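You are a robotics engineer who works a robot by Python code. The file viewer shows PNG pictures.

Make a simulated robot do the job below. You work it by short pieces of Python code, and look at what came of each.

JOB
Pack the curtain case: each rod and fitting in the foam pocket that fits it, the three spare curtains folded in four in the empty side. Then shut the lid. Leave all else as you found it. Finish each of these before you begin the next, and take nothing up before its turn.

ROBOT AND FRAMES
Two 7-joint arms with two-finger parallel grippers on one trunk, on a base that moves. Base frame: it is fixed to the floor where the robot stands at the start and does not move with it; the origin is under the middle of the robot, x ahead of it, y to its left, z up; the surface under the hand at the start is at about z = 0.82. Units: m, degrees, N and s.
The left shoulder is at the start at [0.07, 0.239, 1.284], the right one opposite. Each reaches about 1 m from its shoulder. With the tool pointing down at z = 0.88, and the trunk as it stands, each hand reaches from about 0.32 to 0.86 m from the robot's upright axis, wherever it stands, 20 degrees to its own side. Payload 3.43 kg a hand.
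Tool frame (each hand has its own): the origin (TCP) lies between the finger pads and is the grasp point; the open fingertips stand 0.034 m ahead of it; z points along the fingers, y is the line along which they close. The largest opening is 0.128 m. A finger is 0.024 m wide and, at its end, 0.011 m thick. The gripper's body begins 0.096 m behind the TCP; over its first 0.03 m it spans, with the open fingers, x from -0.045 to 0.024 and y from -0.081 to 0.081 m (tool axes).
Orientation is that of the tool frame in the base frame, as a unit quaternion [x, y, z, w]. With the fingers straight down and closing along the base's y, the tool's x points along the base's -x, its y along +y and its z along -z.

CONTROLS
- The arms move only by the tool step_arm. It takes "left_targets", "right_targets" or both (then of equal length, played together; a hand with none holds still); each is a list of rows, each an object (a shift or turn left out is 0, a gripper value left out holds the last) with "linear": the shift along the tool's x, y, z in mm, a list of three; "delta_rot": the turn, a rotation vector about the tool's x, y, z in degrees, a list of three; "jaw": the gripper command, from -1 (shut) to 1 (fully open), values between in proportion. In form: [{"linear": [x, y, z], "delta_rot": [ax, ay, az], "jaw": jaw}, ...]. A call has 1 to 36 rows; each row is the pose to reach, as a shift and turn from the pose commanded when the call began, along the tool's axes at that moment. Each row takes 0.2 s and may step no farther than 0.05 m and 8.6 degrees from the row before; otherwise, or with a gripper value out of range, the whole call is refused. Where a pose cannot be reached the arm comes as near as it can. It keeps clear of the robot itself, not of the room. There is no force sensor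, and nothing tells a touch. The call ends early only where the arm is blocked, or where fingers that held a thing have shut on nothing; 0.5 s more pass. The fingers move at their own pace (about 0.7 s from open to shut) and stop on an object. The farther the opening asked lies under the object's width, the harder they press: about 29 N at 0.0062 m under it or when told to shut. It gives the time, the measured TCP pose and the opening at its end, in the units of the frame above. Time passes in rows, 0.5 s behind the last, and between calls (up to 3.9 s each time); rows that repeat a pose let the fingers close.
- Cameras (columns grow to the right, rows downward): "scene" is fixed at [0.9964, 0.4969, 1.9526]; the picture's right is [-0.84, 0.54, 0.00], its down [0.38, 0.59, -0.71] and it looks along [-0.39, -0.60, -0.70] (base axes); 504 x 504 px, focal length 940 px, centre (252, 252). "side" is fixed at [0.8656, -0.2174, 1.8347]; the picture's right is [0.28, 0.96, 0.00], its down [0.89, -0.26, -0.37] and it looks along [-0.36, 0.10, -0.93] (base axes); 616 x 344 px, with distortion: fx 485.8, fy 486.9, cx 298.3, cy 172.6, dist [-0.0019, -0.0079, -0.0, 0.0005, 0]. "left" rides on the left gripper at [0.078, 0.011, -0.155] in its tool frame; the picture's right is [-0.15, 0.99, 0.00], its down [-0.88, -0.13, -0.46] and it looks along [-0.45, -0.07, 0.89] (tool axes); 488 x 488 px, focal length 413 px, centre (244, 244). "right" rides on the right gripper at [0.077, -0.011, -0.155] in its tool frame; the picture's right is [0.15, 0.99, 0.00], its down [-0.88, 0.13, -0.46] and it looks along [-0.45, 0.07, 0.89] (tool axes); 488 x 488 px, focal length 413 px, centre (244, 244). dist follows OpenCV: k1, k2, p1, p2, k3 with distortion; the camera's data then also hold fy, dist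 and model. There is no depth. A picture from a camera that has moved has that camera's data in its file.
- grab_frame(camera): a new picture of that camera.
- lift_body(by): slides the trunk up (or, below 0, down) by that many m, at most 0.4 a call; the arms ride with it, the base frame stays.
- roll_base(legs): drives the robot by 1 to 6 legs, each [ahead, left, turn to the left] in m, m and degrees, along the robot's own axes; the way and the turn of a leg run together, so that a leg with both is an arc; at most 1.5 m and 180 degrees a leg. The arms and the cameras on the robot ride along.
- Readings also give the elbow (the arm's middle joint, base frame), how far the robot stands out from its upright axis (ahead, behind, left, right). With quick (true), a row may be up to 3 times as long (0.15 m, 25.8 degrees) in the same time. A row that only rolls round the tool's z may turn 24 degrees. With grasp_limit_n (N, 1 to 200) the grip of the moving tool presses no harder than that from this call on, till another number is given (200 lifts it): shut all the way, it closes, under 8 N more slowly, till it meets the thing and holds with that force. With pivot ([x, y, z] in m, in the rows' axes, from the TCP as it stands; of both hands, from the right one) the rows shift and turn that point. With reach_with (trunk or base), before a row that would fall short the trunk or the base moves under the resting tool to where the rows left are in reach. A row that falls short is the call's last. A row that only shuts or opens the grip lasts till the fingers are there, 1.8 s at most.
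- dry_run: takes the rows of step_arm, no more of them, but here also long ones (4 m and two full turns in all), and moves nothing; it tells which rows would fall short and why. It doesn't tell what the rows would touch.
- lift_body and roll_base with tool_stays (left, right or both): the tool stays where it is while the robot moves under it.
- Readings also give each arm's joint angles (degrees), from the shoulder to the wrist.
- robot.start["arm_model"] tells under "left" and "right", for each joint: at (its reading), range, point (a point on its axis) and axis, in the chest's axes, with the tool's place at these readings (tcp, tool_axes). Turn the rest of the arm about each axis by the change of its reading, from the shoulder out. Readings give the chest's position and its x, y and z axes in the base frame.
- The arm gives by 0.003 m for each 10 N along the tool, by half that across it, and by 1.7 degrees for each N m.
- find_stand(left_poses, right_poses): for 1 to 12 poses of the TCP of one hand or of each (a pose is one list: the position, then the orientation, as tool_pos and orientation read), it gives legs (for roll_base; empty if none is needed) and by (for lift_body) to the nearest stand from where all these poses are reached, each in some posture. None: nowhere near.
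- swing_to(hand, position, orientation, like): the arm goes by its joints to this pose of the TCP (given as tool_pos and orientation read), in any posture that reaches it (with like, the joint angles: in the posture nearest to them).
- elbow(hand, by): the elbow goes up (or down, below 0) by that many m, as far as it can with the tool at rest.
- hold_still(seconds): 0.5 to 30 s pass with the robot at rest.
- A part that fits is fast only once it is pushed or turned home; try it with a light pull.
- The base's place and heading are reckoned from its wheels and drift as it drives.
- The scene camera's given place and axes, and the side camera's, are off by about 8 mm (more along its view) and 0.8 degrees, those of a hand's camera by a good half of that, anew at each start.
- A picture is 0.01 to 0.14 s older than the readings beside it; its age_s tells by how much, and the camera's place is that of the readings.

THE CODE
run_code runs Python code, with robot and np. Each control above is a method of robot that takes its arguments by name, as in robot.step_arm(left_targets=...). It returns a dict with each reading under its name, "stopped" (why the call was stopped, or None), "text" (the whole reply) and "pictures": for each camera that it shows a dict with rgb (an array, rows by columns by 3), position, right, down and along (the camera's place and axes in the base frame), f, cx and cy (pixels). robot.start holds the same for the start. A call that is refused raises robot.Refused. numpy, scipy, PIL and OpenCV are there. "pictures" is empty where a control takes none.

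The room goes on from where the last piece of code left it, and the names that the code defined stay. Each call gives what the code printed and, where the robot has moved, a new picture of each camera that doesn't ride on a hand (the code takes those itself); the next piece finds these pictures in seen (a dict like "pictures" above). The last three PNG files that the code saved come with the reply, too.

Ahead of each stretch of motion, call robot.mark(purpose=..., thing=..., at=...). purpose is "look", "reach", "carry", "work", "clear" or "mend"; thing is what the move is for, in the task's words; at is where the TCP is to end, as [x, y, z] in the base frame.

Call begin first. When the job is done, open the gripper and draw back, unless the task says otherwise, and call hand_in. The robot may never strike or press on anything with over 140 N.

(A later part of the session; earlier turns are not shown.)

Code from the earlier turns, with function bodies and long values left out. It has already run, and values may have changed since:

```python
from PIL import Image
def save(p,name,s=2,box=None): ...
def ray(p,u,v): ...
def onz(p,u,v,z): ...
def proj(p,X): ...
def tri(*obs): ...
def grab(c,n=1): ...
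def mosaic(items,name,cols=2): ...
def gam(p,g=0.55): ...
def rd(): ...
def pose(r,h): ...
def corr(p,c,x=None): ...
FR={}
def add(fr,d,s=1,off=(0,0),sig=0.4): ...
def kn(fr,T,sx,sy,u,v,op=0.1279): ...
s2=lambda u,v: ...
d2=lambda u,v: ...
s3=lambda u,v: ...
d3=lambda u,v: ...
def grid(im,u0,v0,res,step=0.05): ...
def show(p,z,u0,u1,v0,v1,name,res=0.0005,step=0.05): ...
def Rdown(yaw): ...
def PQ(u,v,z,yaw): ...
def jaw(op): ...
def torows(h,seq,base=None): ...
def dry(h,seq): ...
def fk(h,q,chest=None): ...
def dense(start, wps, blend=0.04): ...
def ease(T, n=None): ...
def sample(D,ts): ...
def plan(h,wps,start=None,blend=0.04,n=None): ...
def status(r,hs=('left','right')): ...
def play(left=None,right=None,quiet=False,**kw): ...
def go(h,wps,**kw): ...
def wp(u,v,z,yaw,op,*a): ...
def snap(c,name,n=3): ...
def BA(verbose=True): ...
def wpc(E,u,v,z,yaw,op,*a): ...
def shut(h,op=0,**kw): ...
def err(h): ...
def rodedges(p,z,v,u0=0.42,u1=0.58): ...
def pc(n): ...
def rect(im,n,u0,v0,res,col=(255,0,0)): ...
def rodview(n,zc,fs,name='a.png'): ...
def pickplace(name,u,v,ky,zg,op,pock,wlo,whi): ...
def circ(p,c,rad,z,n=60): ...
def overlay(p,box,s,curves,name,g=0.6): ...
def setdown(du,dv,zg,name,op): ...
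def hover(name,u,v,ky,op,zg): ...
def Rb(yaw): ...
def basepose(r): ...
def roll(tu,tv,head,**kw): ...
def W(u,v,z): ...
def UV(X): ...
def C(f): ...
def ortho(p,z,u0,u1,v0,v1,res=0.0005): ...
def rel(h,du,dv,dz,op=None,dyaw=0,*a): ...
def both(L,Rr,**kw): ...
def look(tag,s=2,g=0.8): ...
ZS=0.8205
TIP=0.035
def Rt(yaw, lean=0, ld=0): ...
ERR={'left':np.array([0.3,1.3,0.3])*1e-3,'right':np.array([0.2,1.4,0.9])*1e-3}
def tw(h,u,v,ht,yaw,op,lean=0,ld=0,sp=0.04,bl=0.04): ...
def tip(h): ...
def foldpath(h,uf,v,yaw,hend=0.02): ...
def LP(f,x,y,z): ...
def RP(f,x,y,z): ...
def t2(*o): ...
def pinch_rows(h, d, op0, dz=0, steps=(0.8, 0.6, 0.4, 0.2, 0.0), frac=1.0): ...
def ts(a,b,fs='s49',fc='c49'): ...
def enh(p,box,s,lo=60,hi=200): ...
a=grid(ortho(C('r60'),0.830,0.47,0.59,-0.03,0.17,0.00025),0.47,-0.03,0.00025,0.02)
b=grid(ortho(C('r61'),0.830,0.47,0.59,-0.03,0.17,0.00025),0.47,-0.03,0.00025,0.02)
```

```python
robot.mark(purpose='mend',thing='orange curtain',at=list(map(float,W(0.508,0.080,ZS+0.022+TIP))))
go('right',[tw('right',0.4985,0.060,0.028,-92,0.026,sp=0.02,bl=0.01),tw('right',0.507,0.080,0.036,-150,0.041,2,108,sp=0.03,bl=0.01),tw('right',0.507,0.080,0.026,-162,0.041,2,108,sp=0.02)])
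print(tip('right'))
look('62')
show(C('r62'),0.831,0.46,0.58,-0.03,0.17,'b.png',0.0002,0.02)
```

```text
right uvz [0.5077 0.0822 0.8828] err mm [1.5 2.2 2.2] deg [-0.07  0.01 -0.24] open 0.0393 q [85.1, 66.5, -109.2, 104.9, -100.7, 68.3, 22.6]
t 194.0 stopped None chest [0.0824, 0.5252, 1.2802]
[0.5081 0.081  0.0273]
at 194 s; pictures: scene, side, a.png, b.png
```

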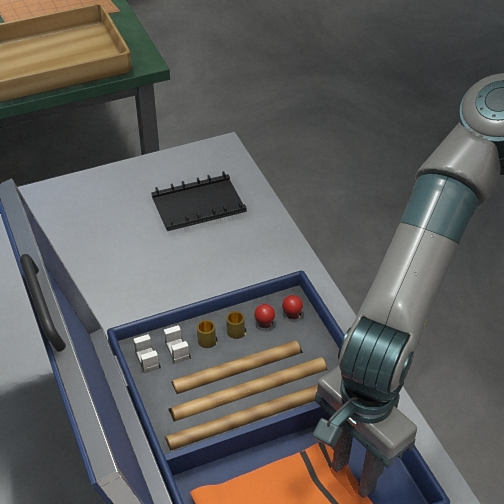

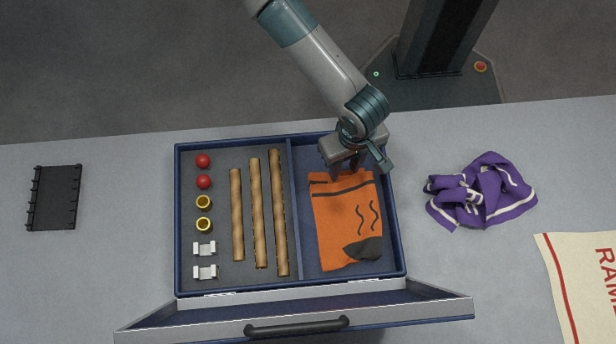

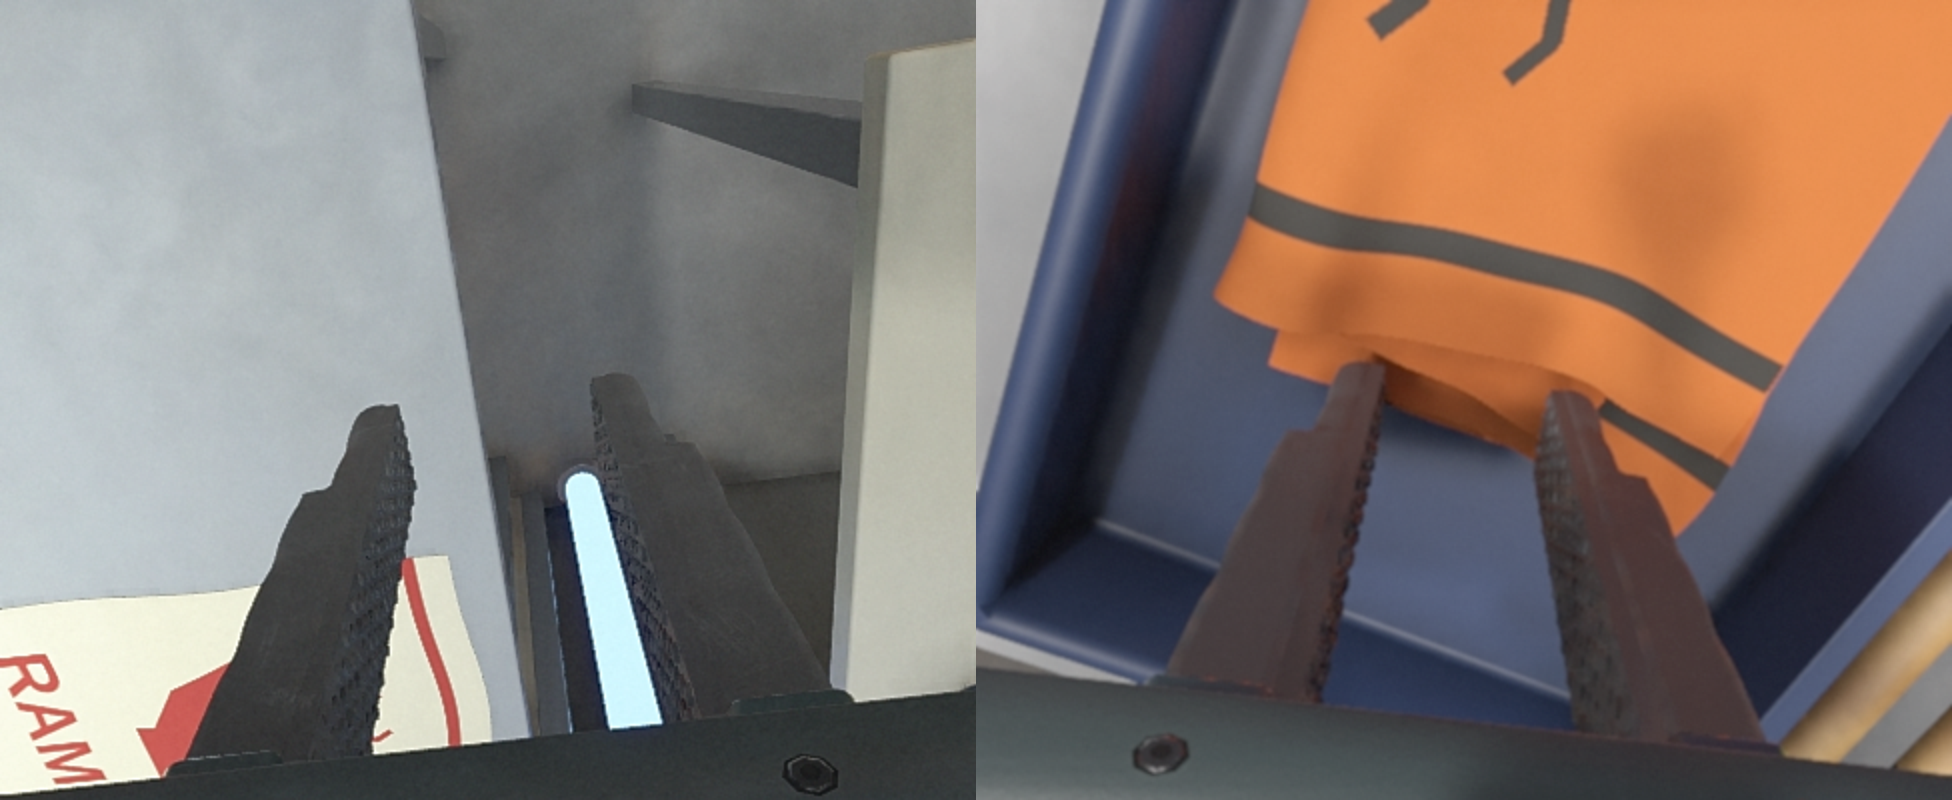

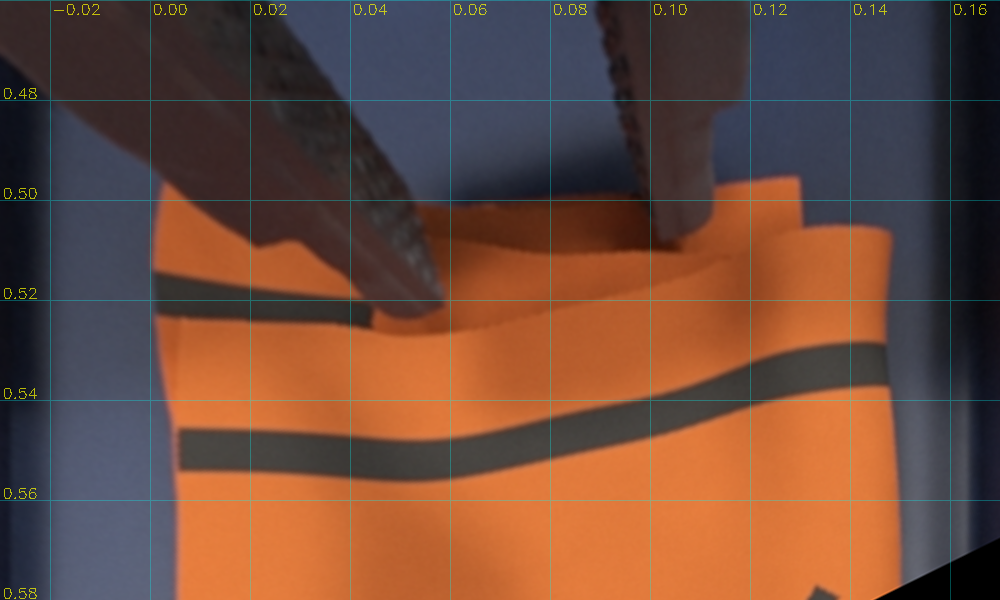

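```python
pin=np.array([0.4965,0.103]);dr0=np.array([0.512,0.055]);dr1=np.array([0.507,0.017])
def spread(s,ht):
    d=dr0+(dr1-dr0)*s;c=(d+pin)/2;e=pin-d;L=np.linalg.norm(e);yaw=np.degrees(np.arctan2(-e[0],e[1]))
    return tw('right',c[0],c[1],ht,yaw-180,L-0.011+0.001,np.degrees(0.002/L),90+yaw)[:3]
robot.mark(purpose='mend',thing='orange curtain',at=list(map(float,spread(0.5,0.007)[0])))
play(right=[spread(0,0.02),spread(0,0.012),spread(0,0.007),spread(0,0.007)]+[spread(s,0.007) for s in (0.125,0.25,0.375,0.5)])
print(tip('right'))
look('63')
show(C('r63'),0.831,0.46,0.58,-0.03,0.17,'b.png',0.0002,0.02)
```

```text
right uvz [0.5045 0.0733 0.8673] err mm [2.3 3.9 5.7] deg [ 0.42 -0.33  0.37] open 0.058 q [82.7, 67.0, -108.5, 103.0, -100.6, 66.3, 26.9]
t 196.4 stopped None chest [0.0814, 0.5263, 1.2802]
[0.5048 0.0726 0.0118]
at 196 s; pictures: scene, side, a.png, b.png
```

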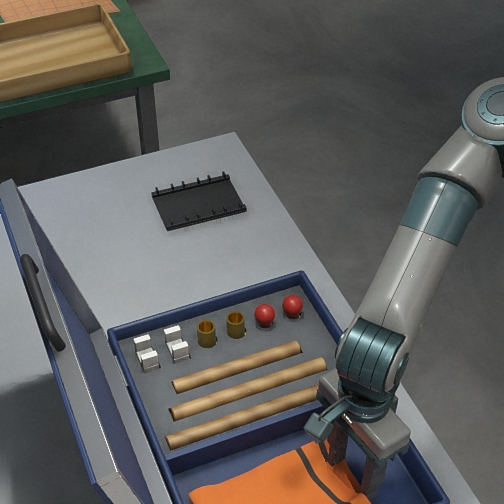

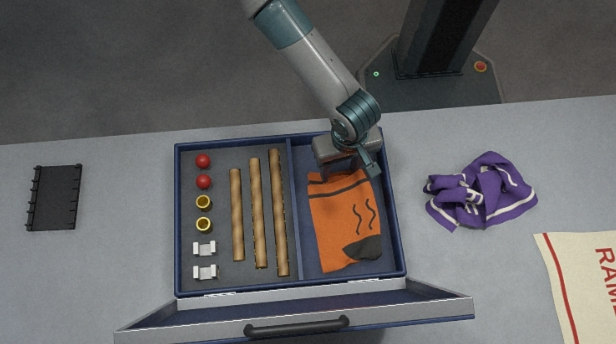

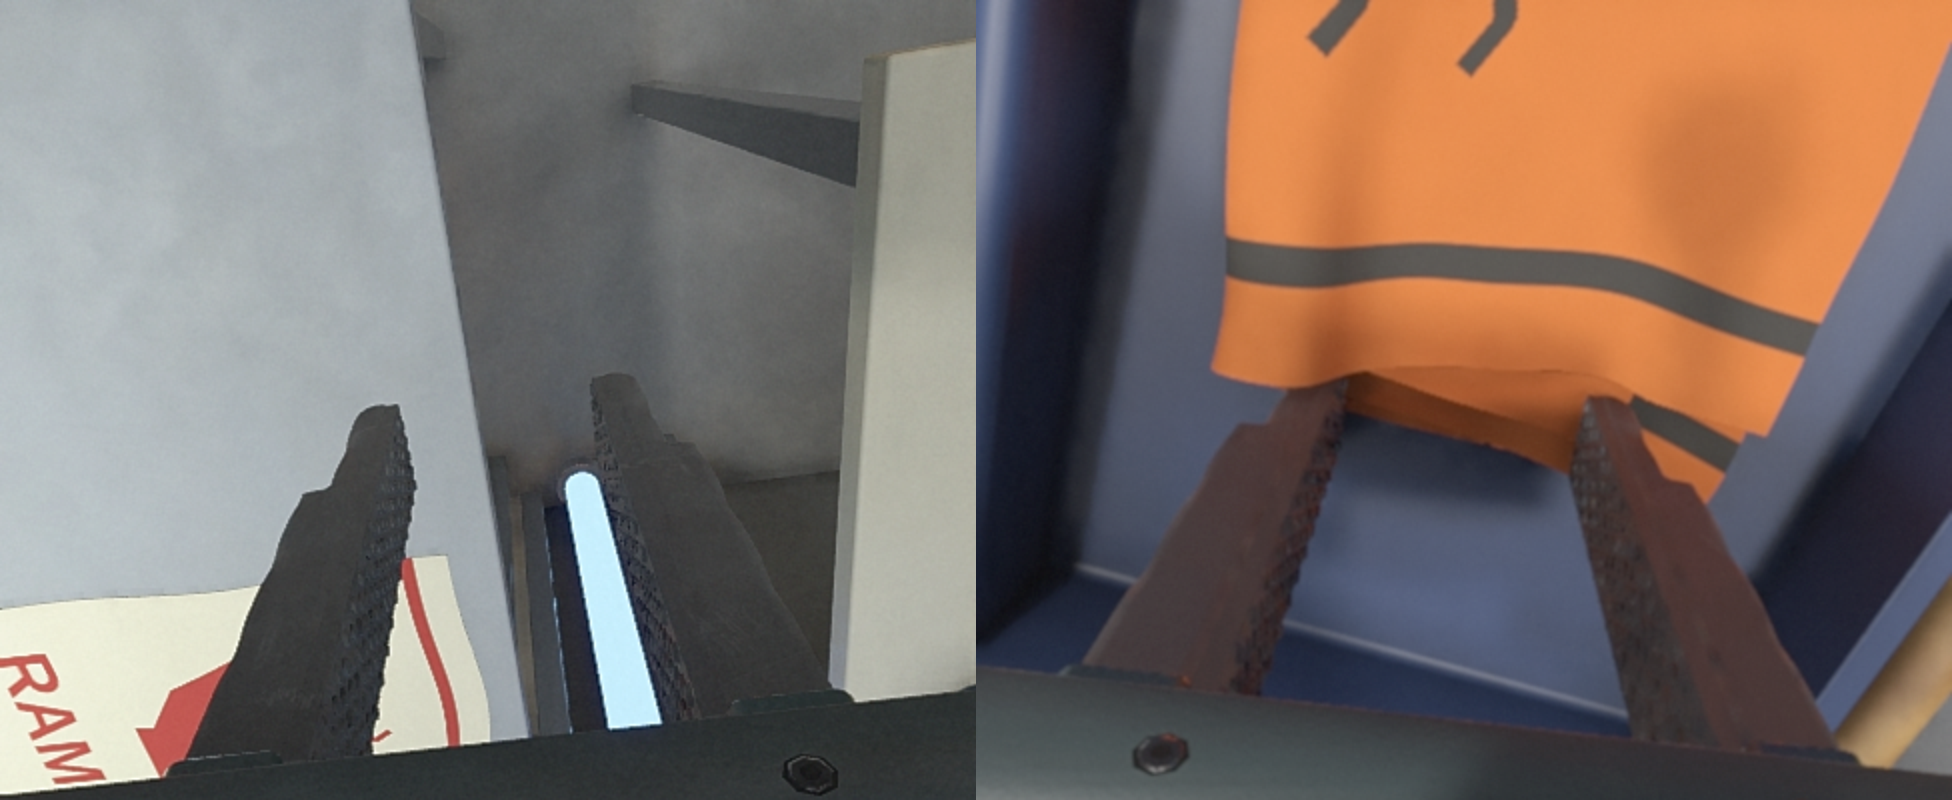

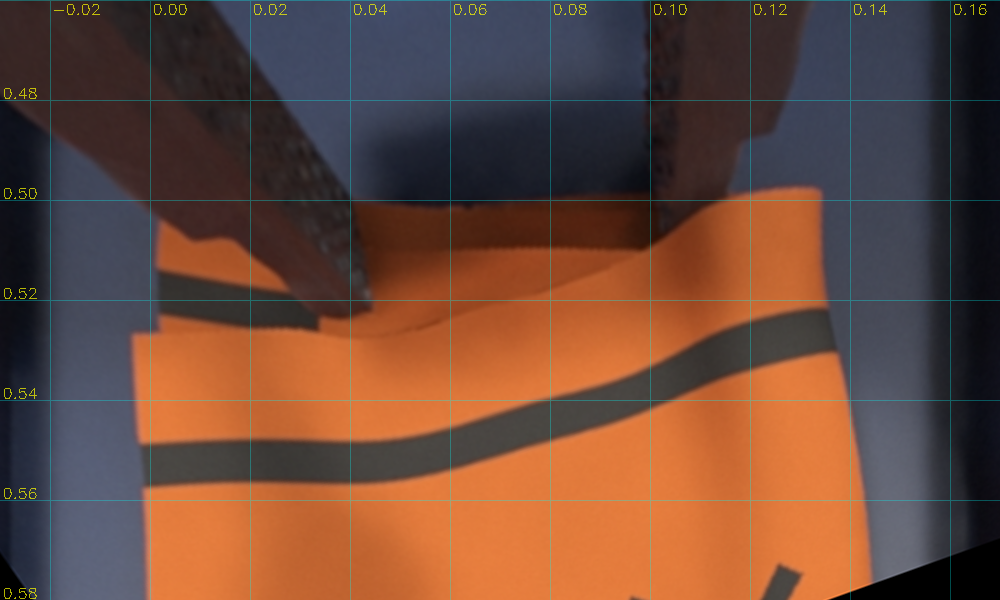

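```python
p=snap('side','s64',6)
save(gam(p,0.7),'a.png',8,(405,135,565,250))
show(gam(p,0.7),0.83,0.42,0.72,0.20,0.56,'b.png',0.0004,0.02)
print([k for k in FR.keys()])
```

```text
['scene0', 'side0', 'left0', 'right0', 'r1', 'scene1', 'side1', 'r2', 'r3', 'scene3', 'side3', 'r4', 'scene4', 'side4', 'scene5', 'side5', 'r5', 'r6', 'scene6', 'side6', 'r7', 'scene7', 'side7', 'r8', 'scene8', 'side8', 'r9', 'r10', 'r11', 'r12', 'r13', 'r14', 'l1', 'r15', 'r16', 'r17', 'r18', 'tmp', 'r19', 'r20', 'r21', 'r22', 'scene22', 'r23', 'r24', 'l2', 'side25', 'l3', 'scene26', 'l4', 'r27', 'side27', 'l28', 'r28', 's28', 'l29', 'r29', 's29', 'l30', 'r30', 's30', 'l31', 'r31', 's31', 'l32', 'r32', 's32', 'l33', 'r33', 's33', 'l34', 'r34', 's34', 'l35', 'r35', 's35', 'l36', 'r36', 's36', 'l37', 'l38', 'r38', 's38', 'l39', 'r39', 's39', 'l40', 's40', 'l41', 'l42', 'r42', 's42', 'r43', 'l44', 'r44', 's44', 'r45', 's45', 'l46', 'r46', 's46', 'r47', 'l48', 'r48', 's48', 'l49', 'r49', 's49', 'c49', 'l50', 'r50', 's50', 'c50', 'l51', 'r51', 's51', 'c51', 'l52', 'r52', 's52', 'c52', 'r53', 'l60', 'r60', 's60', 'l61', 'r61', 's61', 'l62', 'r62', 's62', 'l63', 'r63', 's63', 's64']
at 196 s; pictures: a.png, b.png
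```

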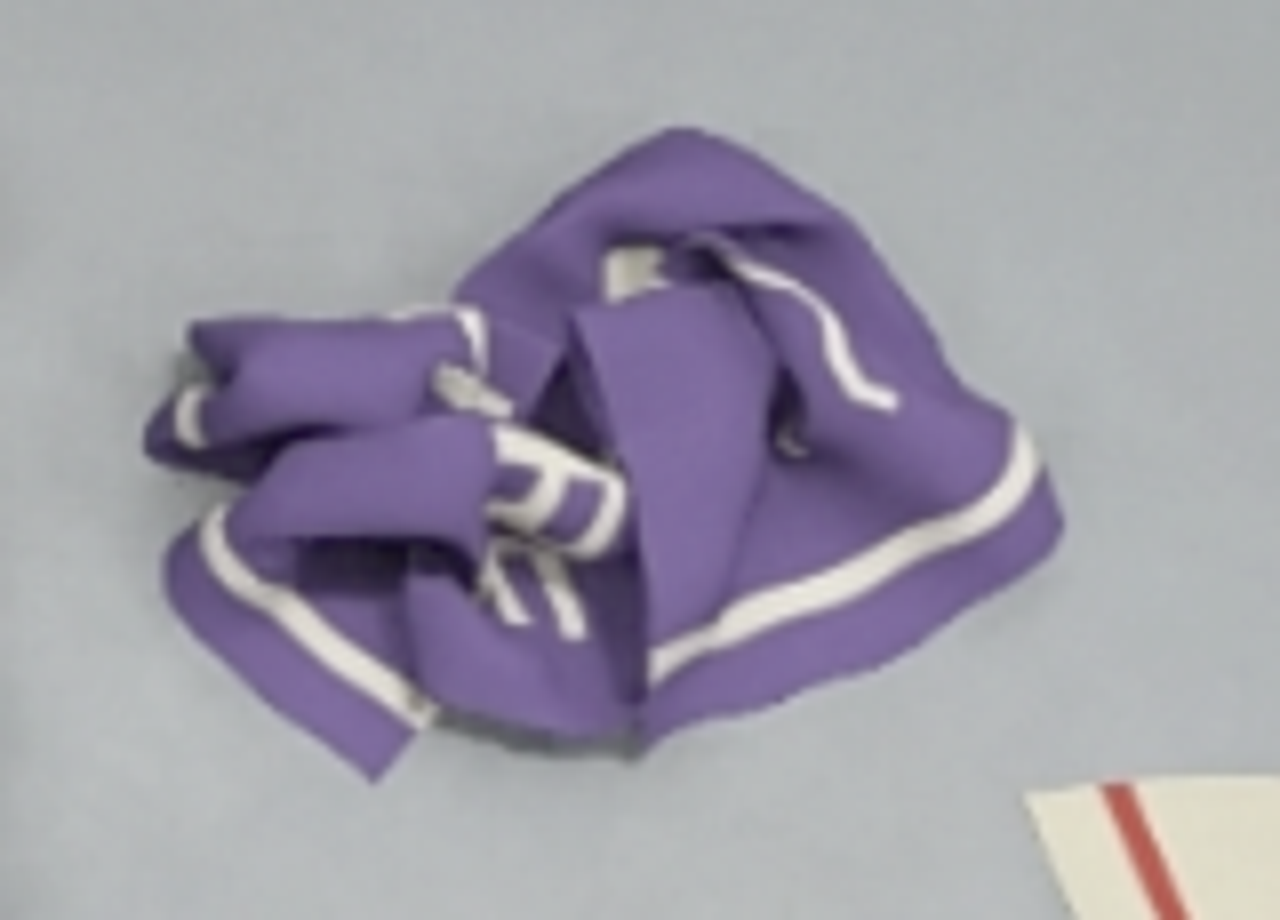

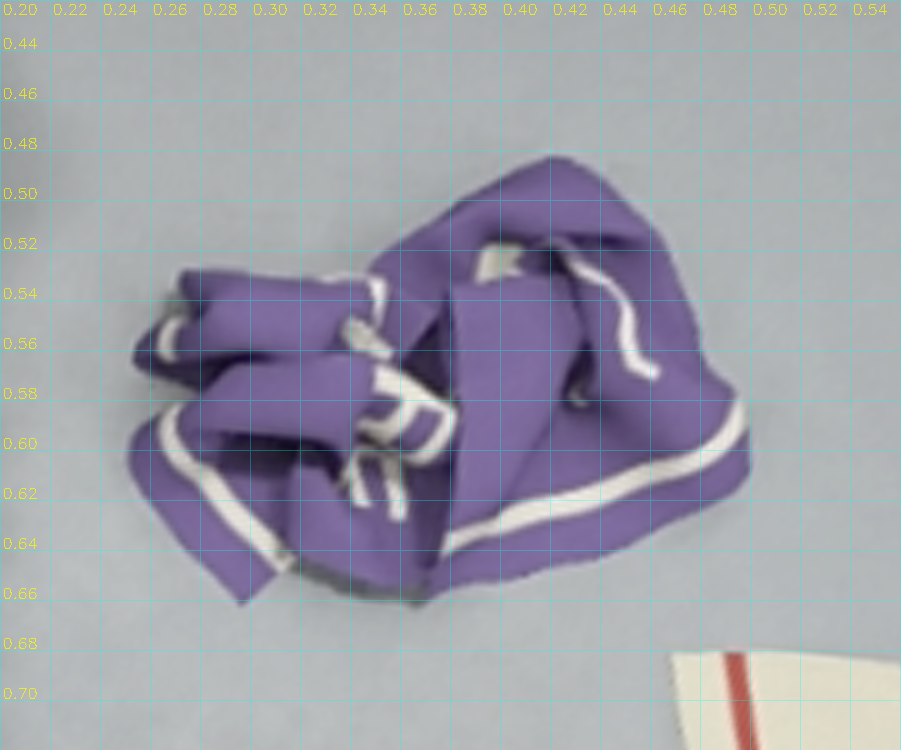

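```python
X=W(0.65,0.36,0.835)
c=[]
for k in FR:
    if FR[k][0] in('left','right'):
        p=C(k);uv=proj(p,X)[0];d=(X-p['position'])@p['along']
        if d>0 and 0<uv[0]<488 and 0<uv[1]<350: c.append((k,uv,d));print(k,uv.round(),round(d,3),UV(p['position']))
items=[]
for k,uv,d in sorted(c,key=lambda t:t[2])[:6]:
    hw=int(413*0.11/d);items.append((gam(C(k),0.65),(int(uv[0])-hw,int(uv[1])-hw,int(uv[0])+hw,int(uv[1])+hw),320/hw));print(k)
mosaic(items,'a.png',3)
```

```text
left0 [349. 216.] 0.642 [0.4022 0.1874 1.4258]
l1 [134. 221.] 0.715 [0.3857 0.5885 1.4888]
l2 [135. 222.] 0.716 [0.3853 0.5876 1.489 ]
r36 [317. 289.] 0.512 [0.3792 0.229  1.2628]
r38 [318. 289.] 0.512 [0.3793 0.2275 1.262 ]
r39 [318. 289.] 0.512 [0.3793 0.2271 1.2619]
r48 [201. 278.] 0.529 [0.3912 0.4943 1.2824]
r39
r38
r36
r48
left0
l1
at 196 s; pictures: a.png
```

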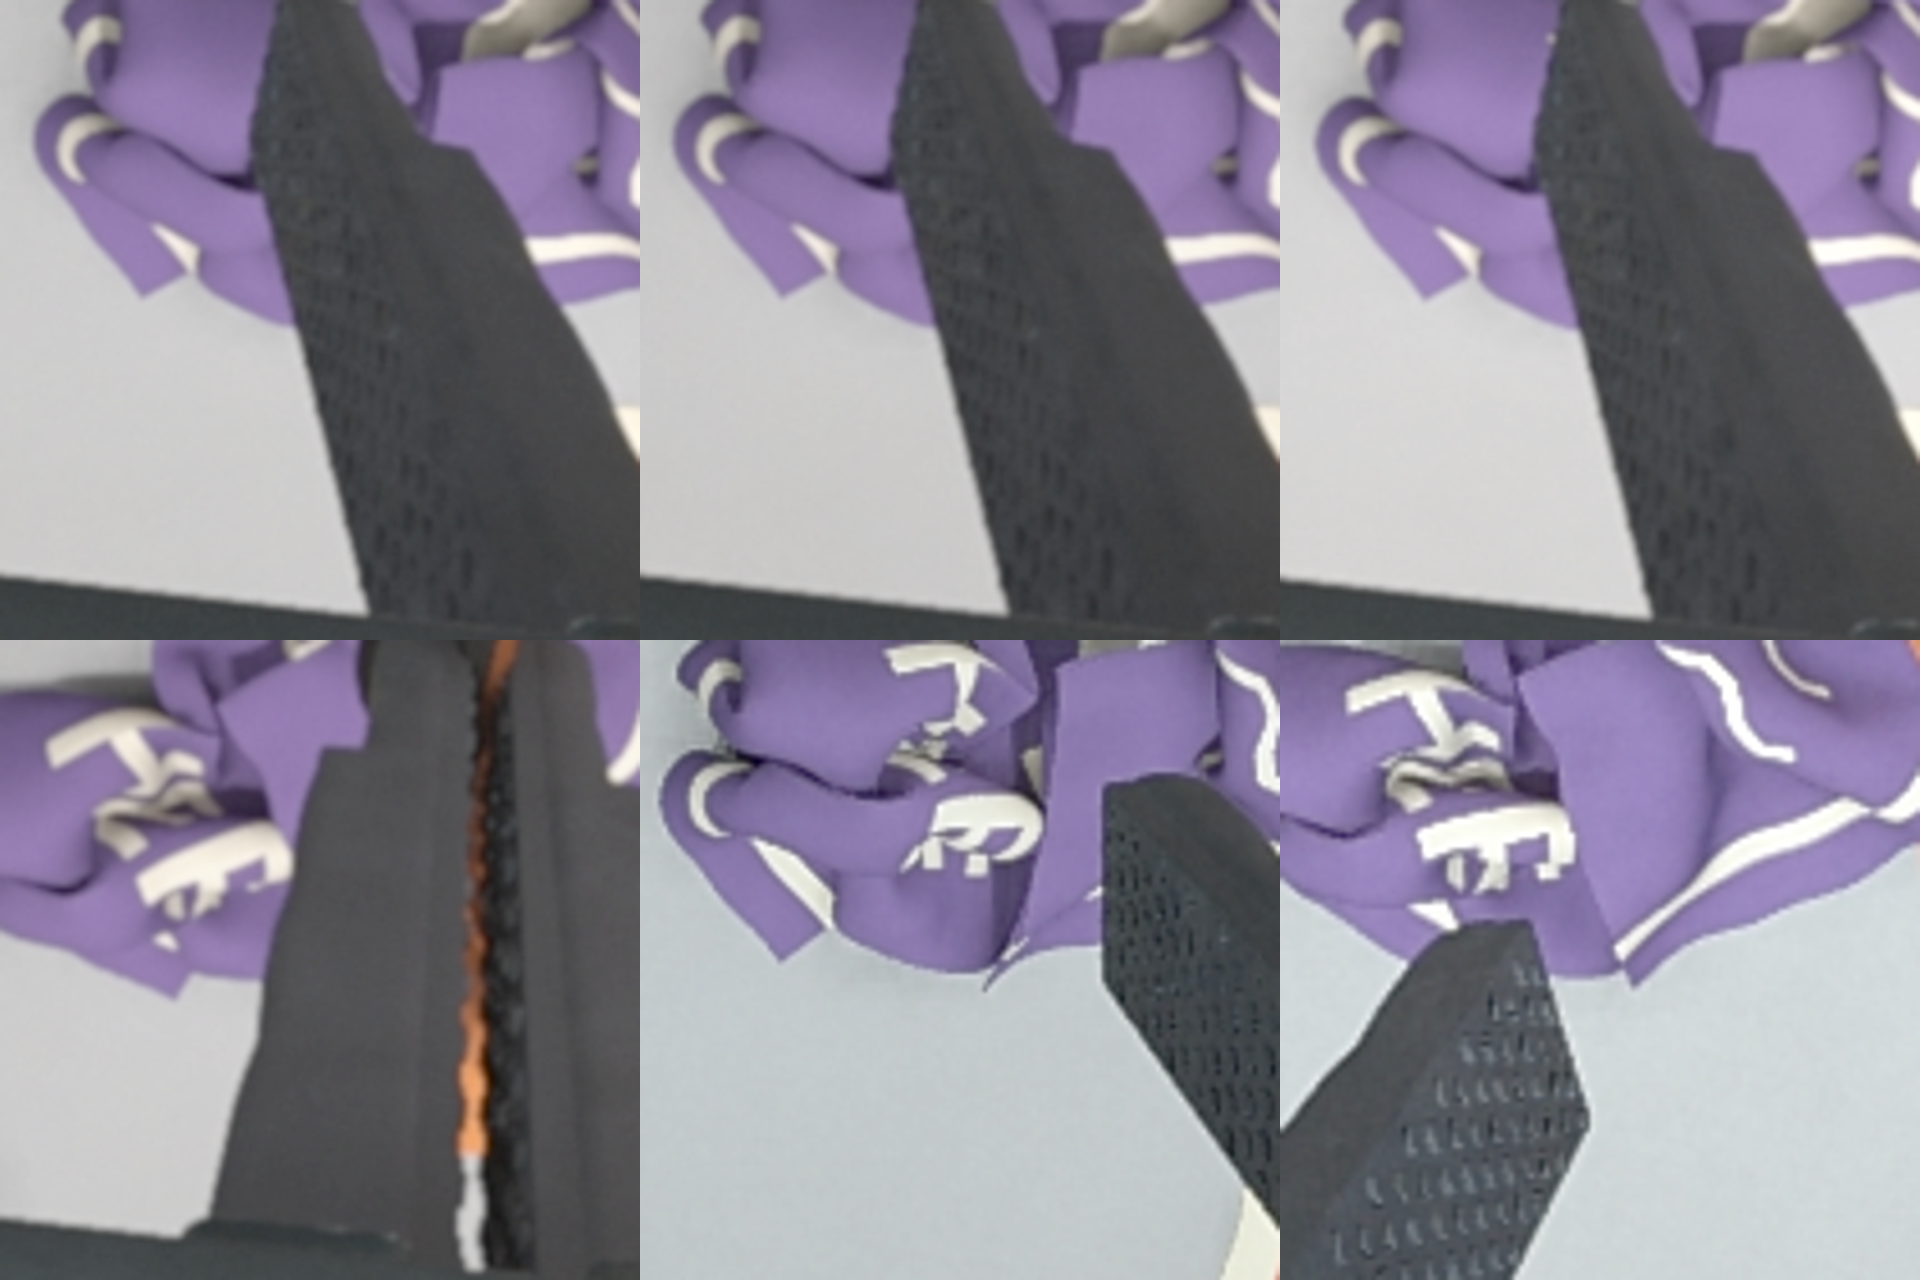

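```python
print(dry('left',[tw('left',0.645,0.375,0.085,0,0.03)[:3],tw('left',0.650,0.368,0.002,0,0.03)[:3]]))
play(right=[spread(s,0.007) for s in (0.6,0.7)],quiet=True)
robot.mark(purpose='reach',thing='purple curtain',at=list(map(float,W(0.645,0.372,ZS+0.075+TIP))))
t=tip('right')
both([tw('left',0.60,0.52,0.15,0,0.035,sp=0.045,bl=0.1),tw('left',0.645,0.372,0.075,0,0.03,sp=0.035)],
     [tw('right',t[0]-0.012,t[1],0.012,-170,0.062,sp=0.012,bl=0.004),tw('right',t[0]-0.012,t[1]+0.005,0.07,-160,0.055,sp=0.03,bl=0.02),tw('right',0.52,0.11,0.12,-80,0.046)])
look('65')
save(gam(C('l65'),0.65),'b.png',3,(60,0,488,380))
```

```text
every row is in reach
left uvz [0.645  0.3715 0.9283] err mm [ 0.2  0.8 -1.9] deg [ 0.21 -0.25 -0.01] open 0.0307 q [86.8, -12.5, -106.7, 50.9, -82.8, 75.6, -116.3]
right uvz [0.5208 0.1095 0.9761] err mm [0.9 0.8 1.5] deg [ 0.08 -0.24 -0.09] open 0.0473 q [94.0, 66.3, -105.4, 108.3, -92.5, 78.1, -58.6]
t 201.8 stopped None chest [0.0829, 0.522, 1.2792]
at 202 s; pictures: scene, side, a.png, b.png
```

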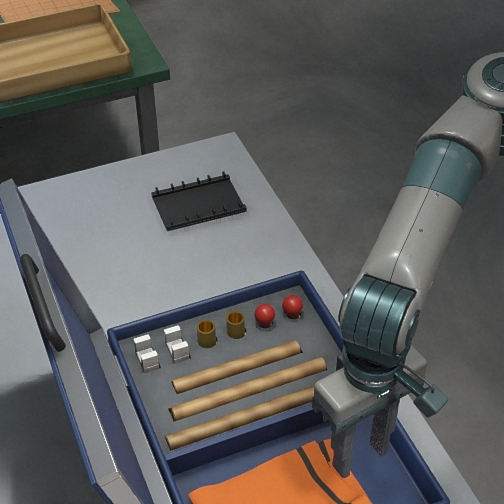

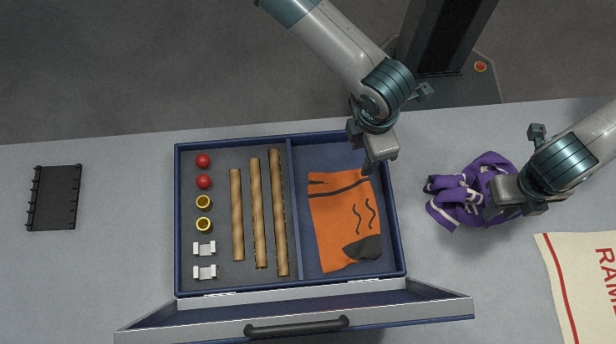

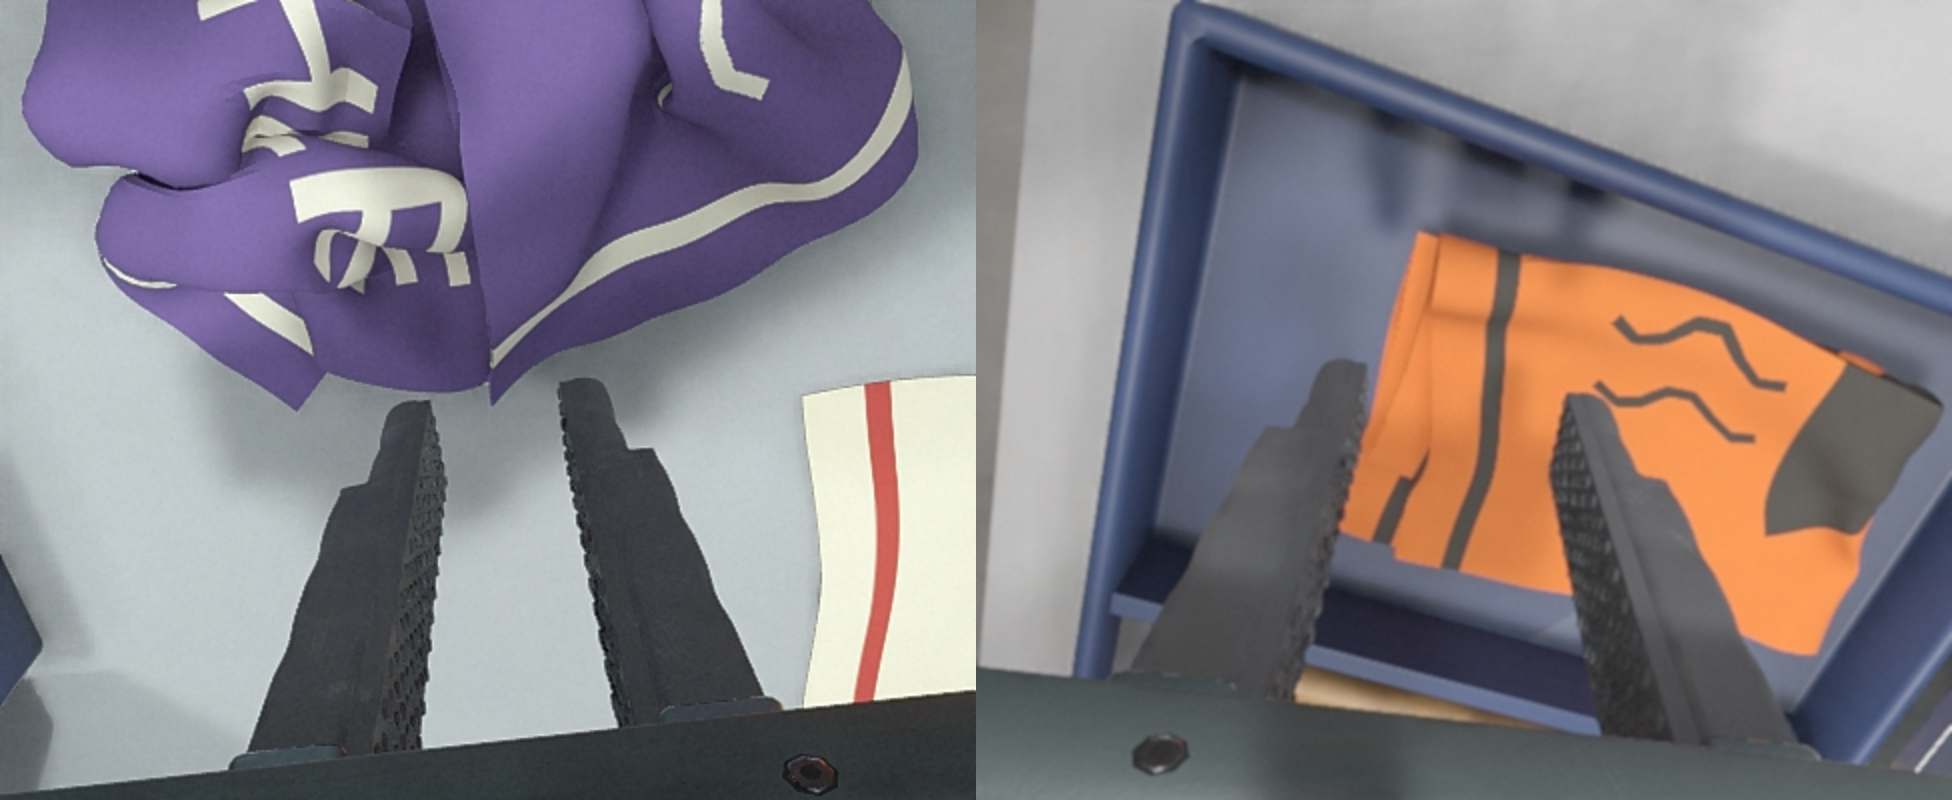

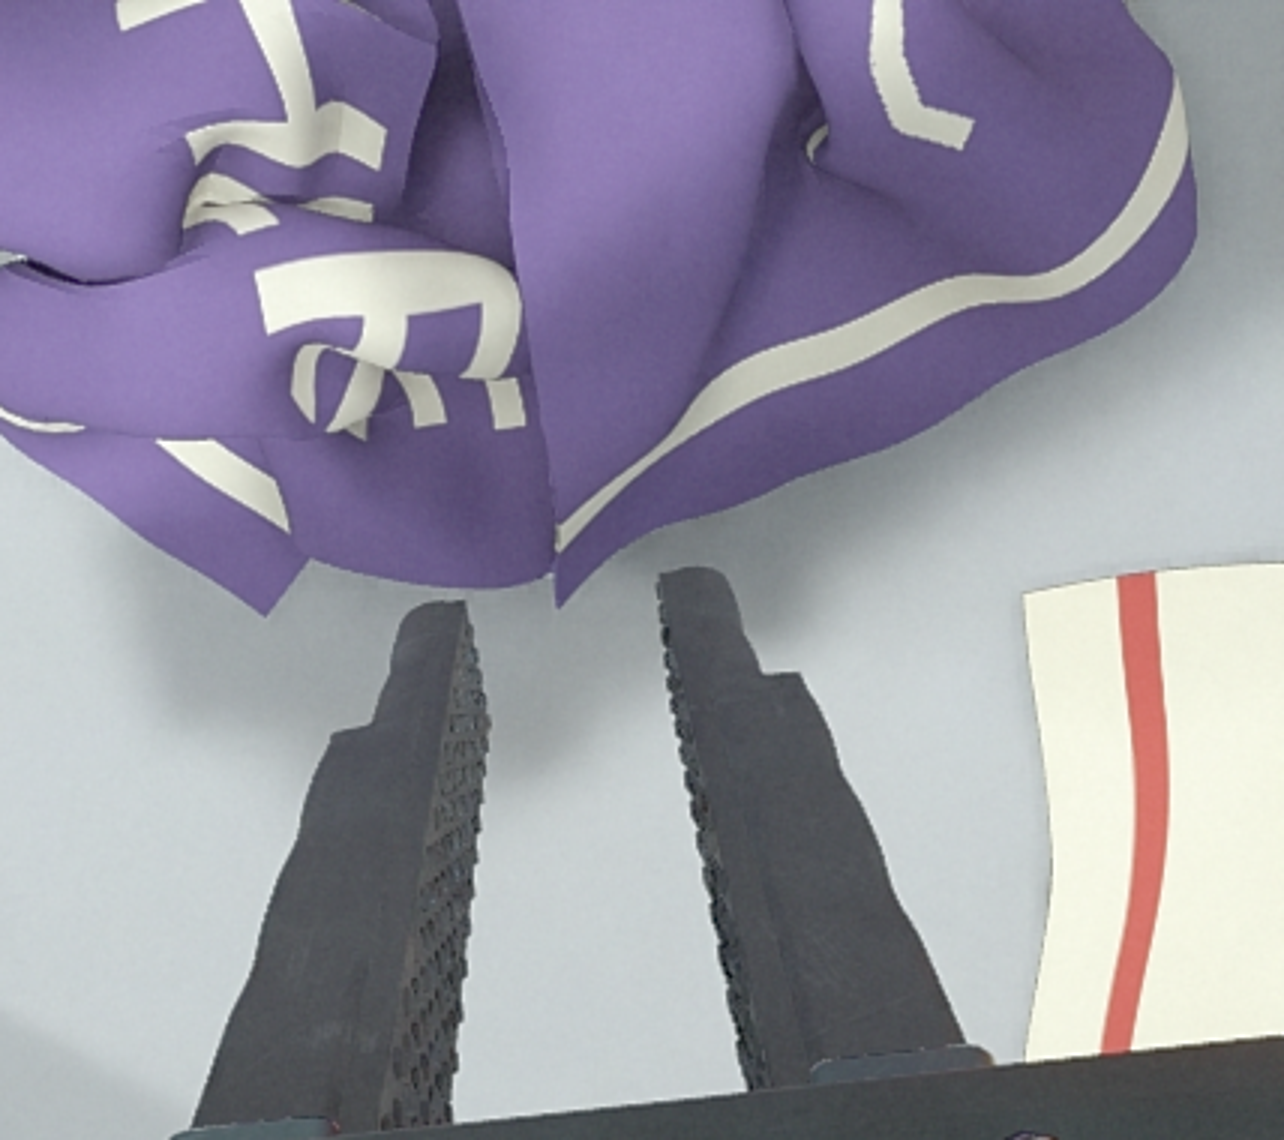

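```python
L=C('l65');S=C('s64')
def T(*o):
    X,e=tri(*o);x=UV(X);x[2]-=ZS;return x.round(4),e
def m(k,x,y):
    X=W(0.65,0.36,0.835);p=C(k);uv=proj(p,X)[0];d=(X-p['position'])@p['along'];hw=int(413*0.11/d)
    return (p,int(uv[0])-hw+x*hw/320,int(uv[1])-hw+y*hw/320)
print('B',T((L,246.3,202.5),m('left0',987-640,992-640),m('l1',1635-1280,988-640)))
print('stripe',T((L,245.5,180),m('l1',1620-1280,950-640),(S,486.2,218.1)))
print('A',T((L,148.5,205),(S,451.9,232.9),m('left0',780-640,962-640)))
for hh in (0.0,0.005,0.01,0.015,0.02):
    for px in [(215,195.5),(190,192.5),(238,193)]:
        X=onz(L,*px,ZS+hh);print(hh,UV(X)[:2],((proj(S,X)[0]-[405,135])*8).round(),end=' | ')
    print()
ims=[grid(ortho(gam(C(k),0.65),ZS+0.008,0.60,0.68,0.28,0.42,0.0002),0.60,0.28,0.0002,0.01) for k in('l65','s64','left0','l1')]
Image.fromarray(np.vstack([np.hstack(ims[:2]),np.hstack(ims[2:])])).save('a.png')
```

```text
B (array([0.6603, 0.3691, 0.0161]), [0.0011, 0.0006, 0.0006])
stripe (array([0.6415, 0.3707, 0.0257]), [0.0006, 0.0009, 0.0004])
A (array([ 0.6594,  0.3005, -0.0012]), [0.0009, 0.0005, 0.0005])
0.0 [0.6579 0.347 ] [544. 759.] | 0.0 [0.6533 0.3305] [480. 748.] | 0.0 [0.6584 0.3628] [602. 756.] | 
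0.005 [0.6561 0.3476] [551. 748.] | 0.005 [0.6516 0.3315] [488. 737.] | 0.005 [0.6566 0.3631] [608. 744.] | 
0.01 [0.6543 0.3482] [558. 736.] | 0.01 [0.6498 0.3324] [496. 726.] | 0.01 [0.6547 0.3634] [614. 733.] | 
0.015 [0.6524 0.3488] [565. 724.] | 0.015 [0.6481 0.3333] [504. 714.] | 0.015 [0.6529 0.3637] [620. 721.] | 
0.02 [0.6506 0.3494] [572. 713.] | 0.02 [0.6464 0.3342] [512. 702.] | 0.02 [0.6511 0.364 ] [626. 709.] |
at 202 s; pictures: a.png
```

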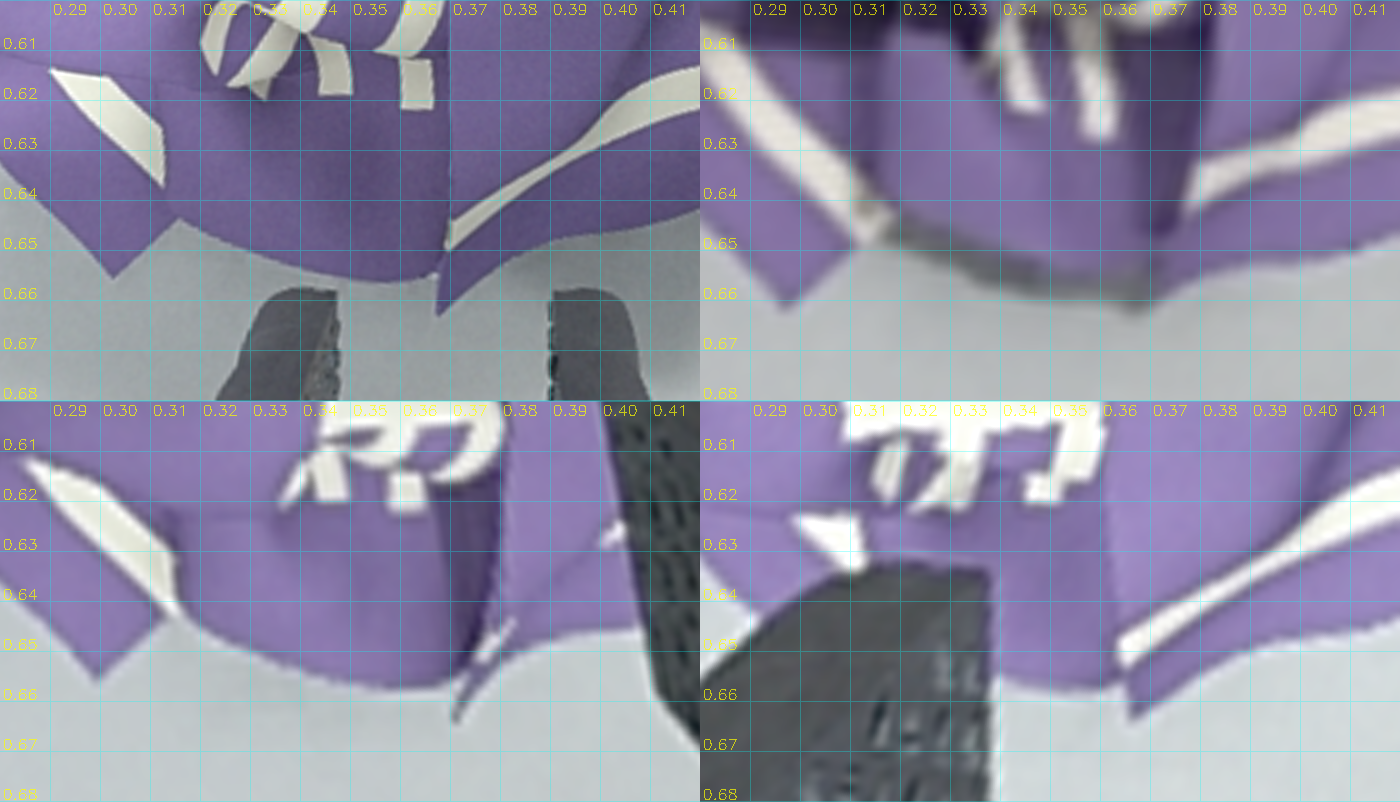

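```python
robot.mark(purpose='reach',thing='purple curtain',at=list(map(float,W(0.637,0.379,ZS+0.011+TIP))))
print(err('left'),ERR)
go('left',[tw('left',0.637,0.3765,0.04,-5,0.031,sp=0.025,bl=0.01),tw('left',0.637,0.3765,0.0115,-5,0.031,sp=0.015)])
print(tip('left'))
look('66')
save(gam(C('l66'),0.65),'b.png',4,(120,80,400,300))
```

```text
(array([ 0.0002,  0.0008, -0.0019]), Rotation.from_matrix(array([[ 1.    ,  0.0002, -0.0043],
                            [-0.0003,  1.    , -0.0036],
                            [ 0.0043,  0.0036,  1.    ]]))) {'left': array([0.0003, 0.0013, 0.0003]), 'right': array([0.0002, 0.0014, 0.0009])}
left uvz [0.6372 0.3763 0.8652] err mm [ 0.4  1.1 -1.5] deg [ 0.44 -0.17  0.25] open 0.0307 q [81.4, -13.0, -108.9, 48.6, -85.5, 71.9, -121.6]
t 203.3 stopped None chest [0.0828, 0.5219, 1.2792]
[0.6372 0.3766 0.0097]
at 203 s; pictures: scene, side, a.png, b.png
```

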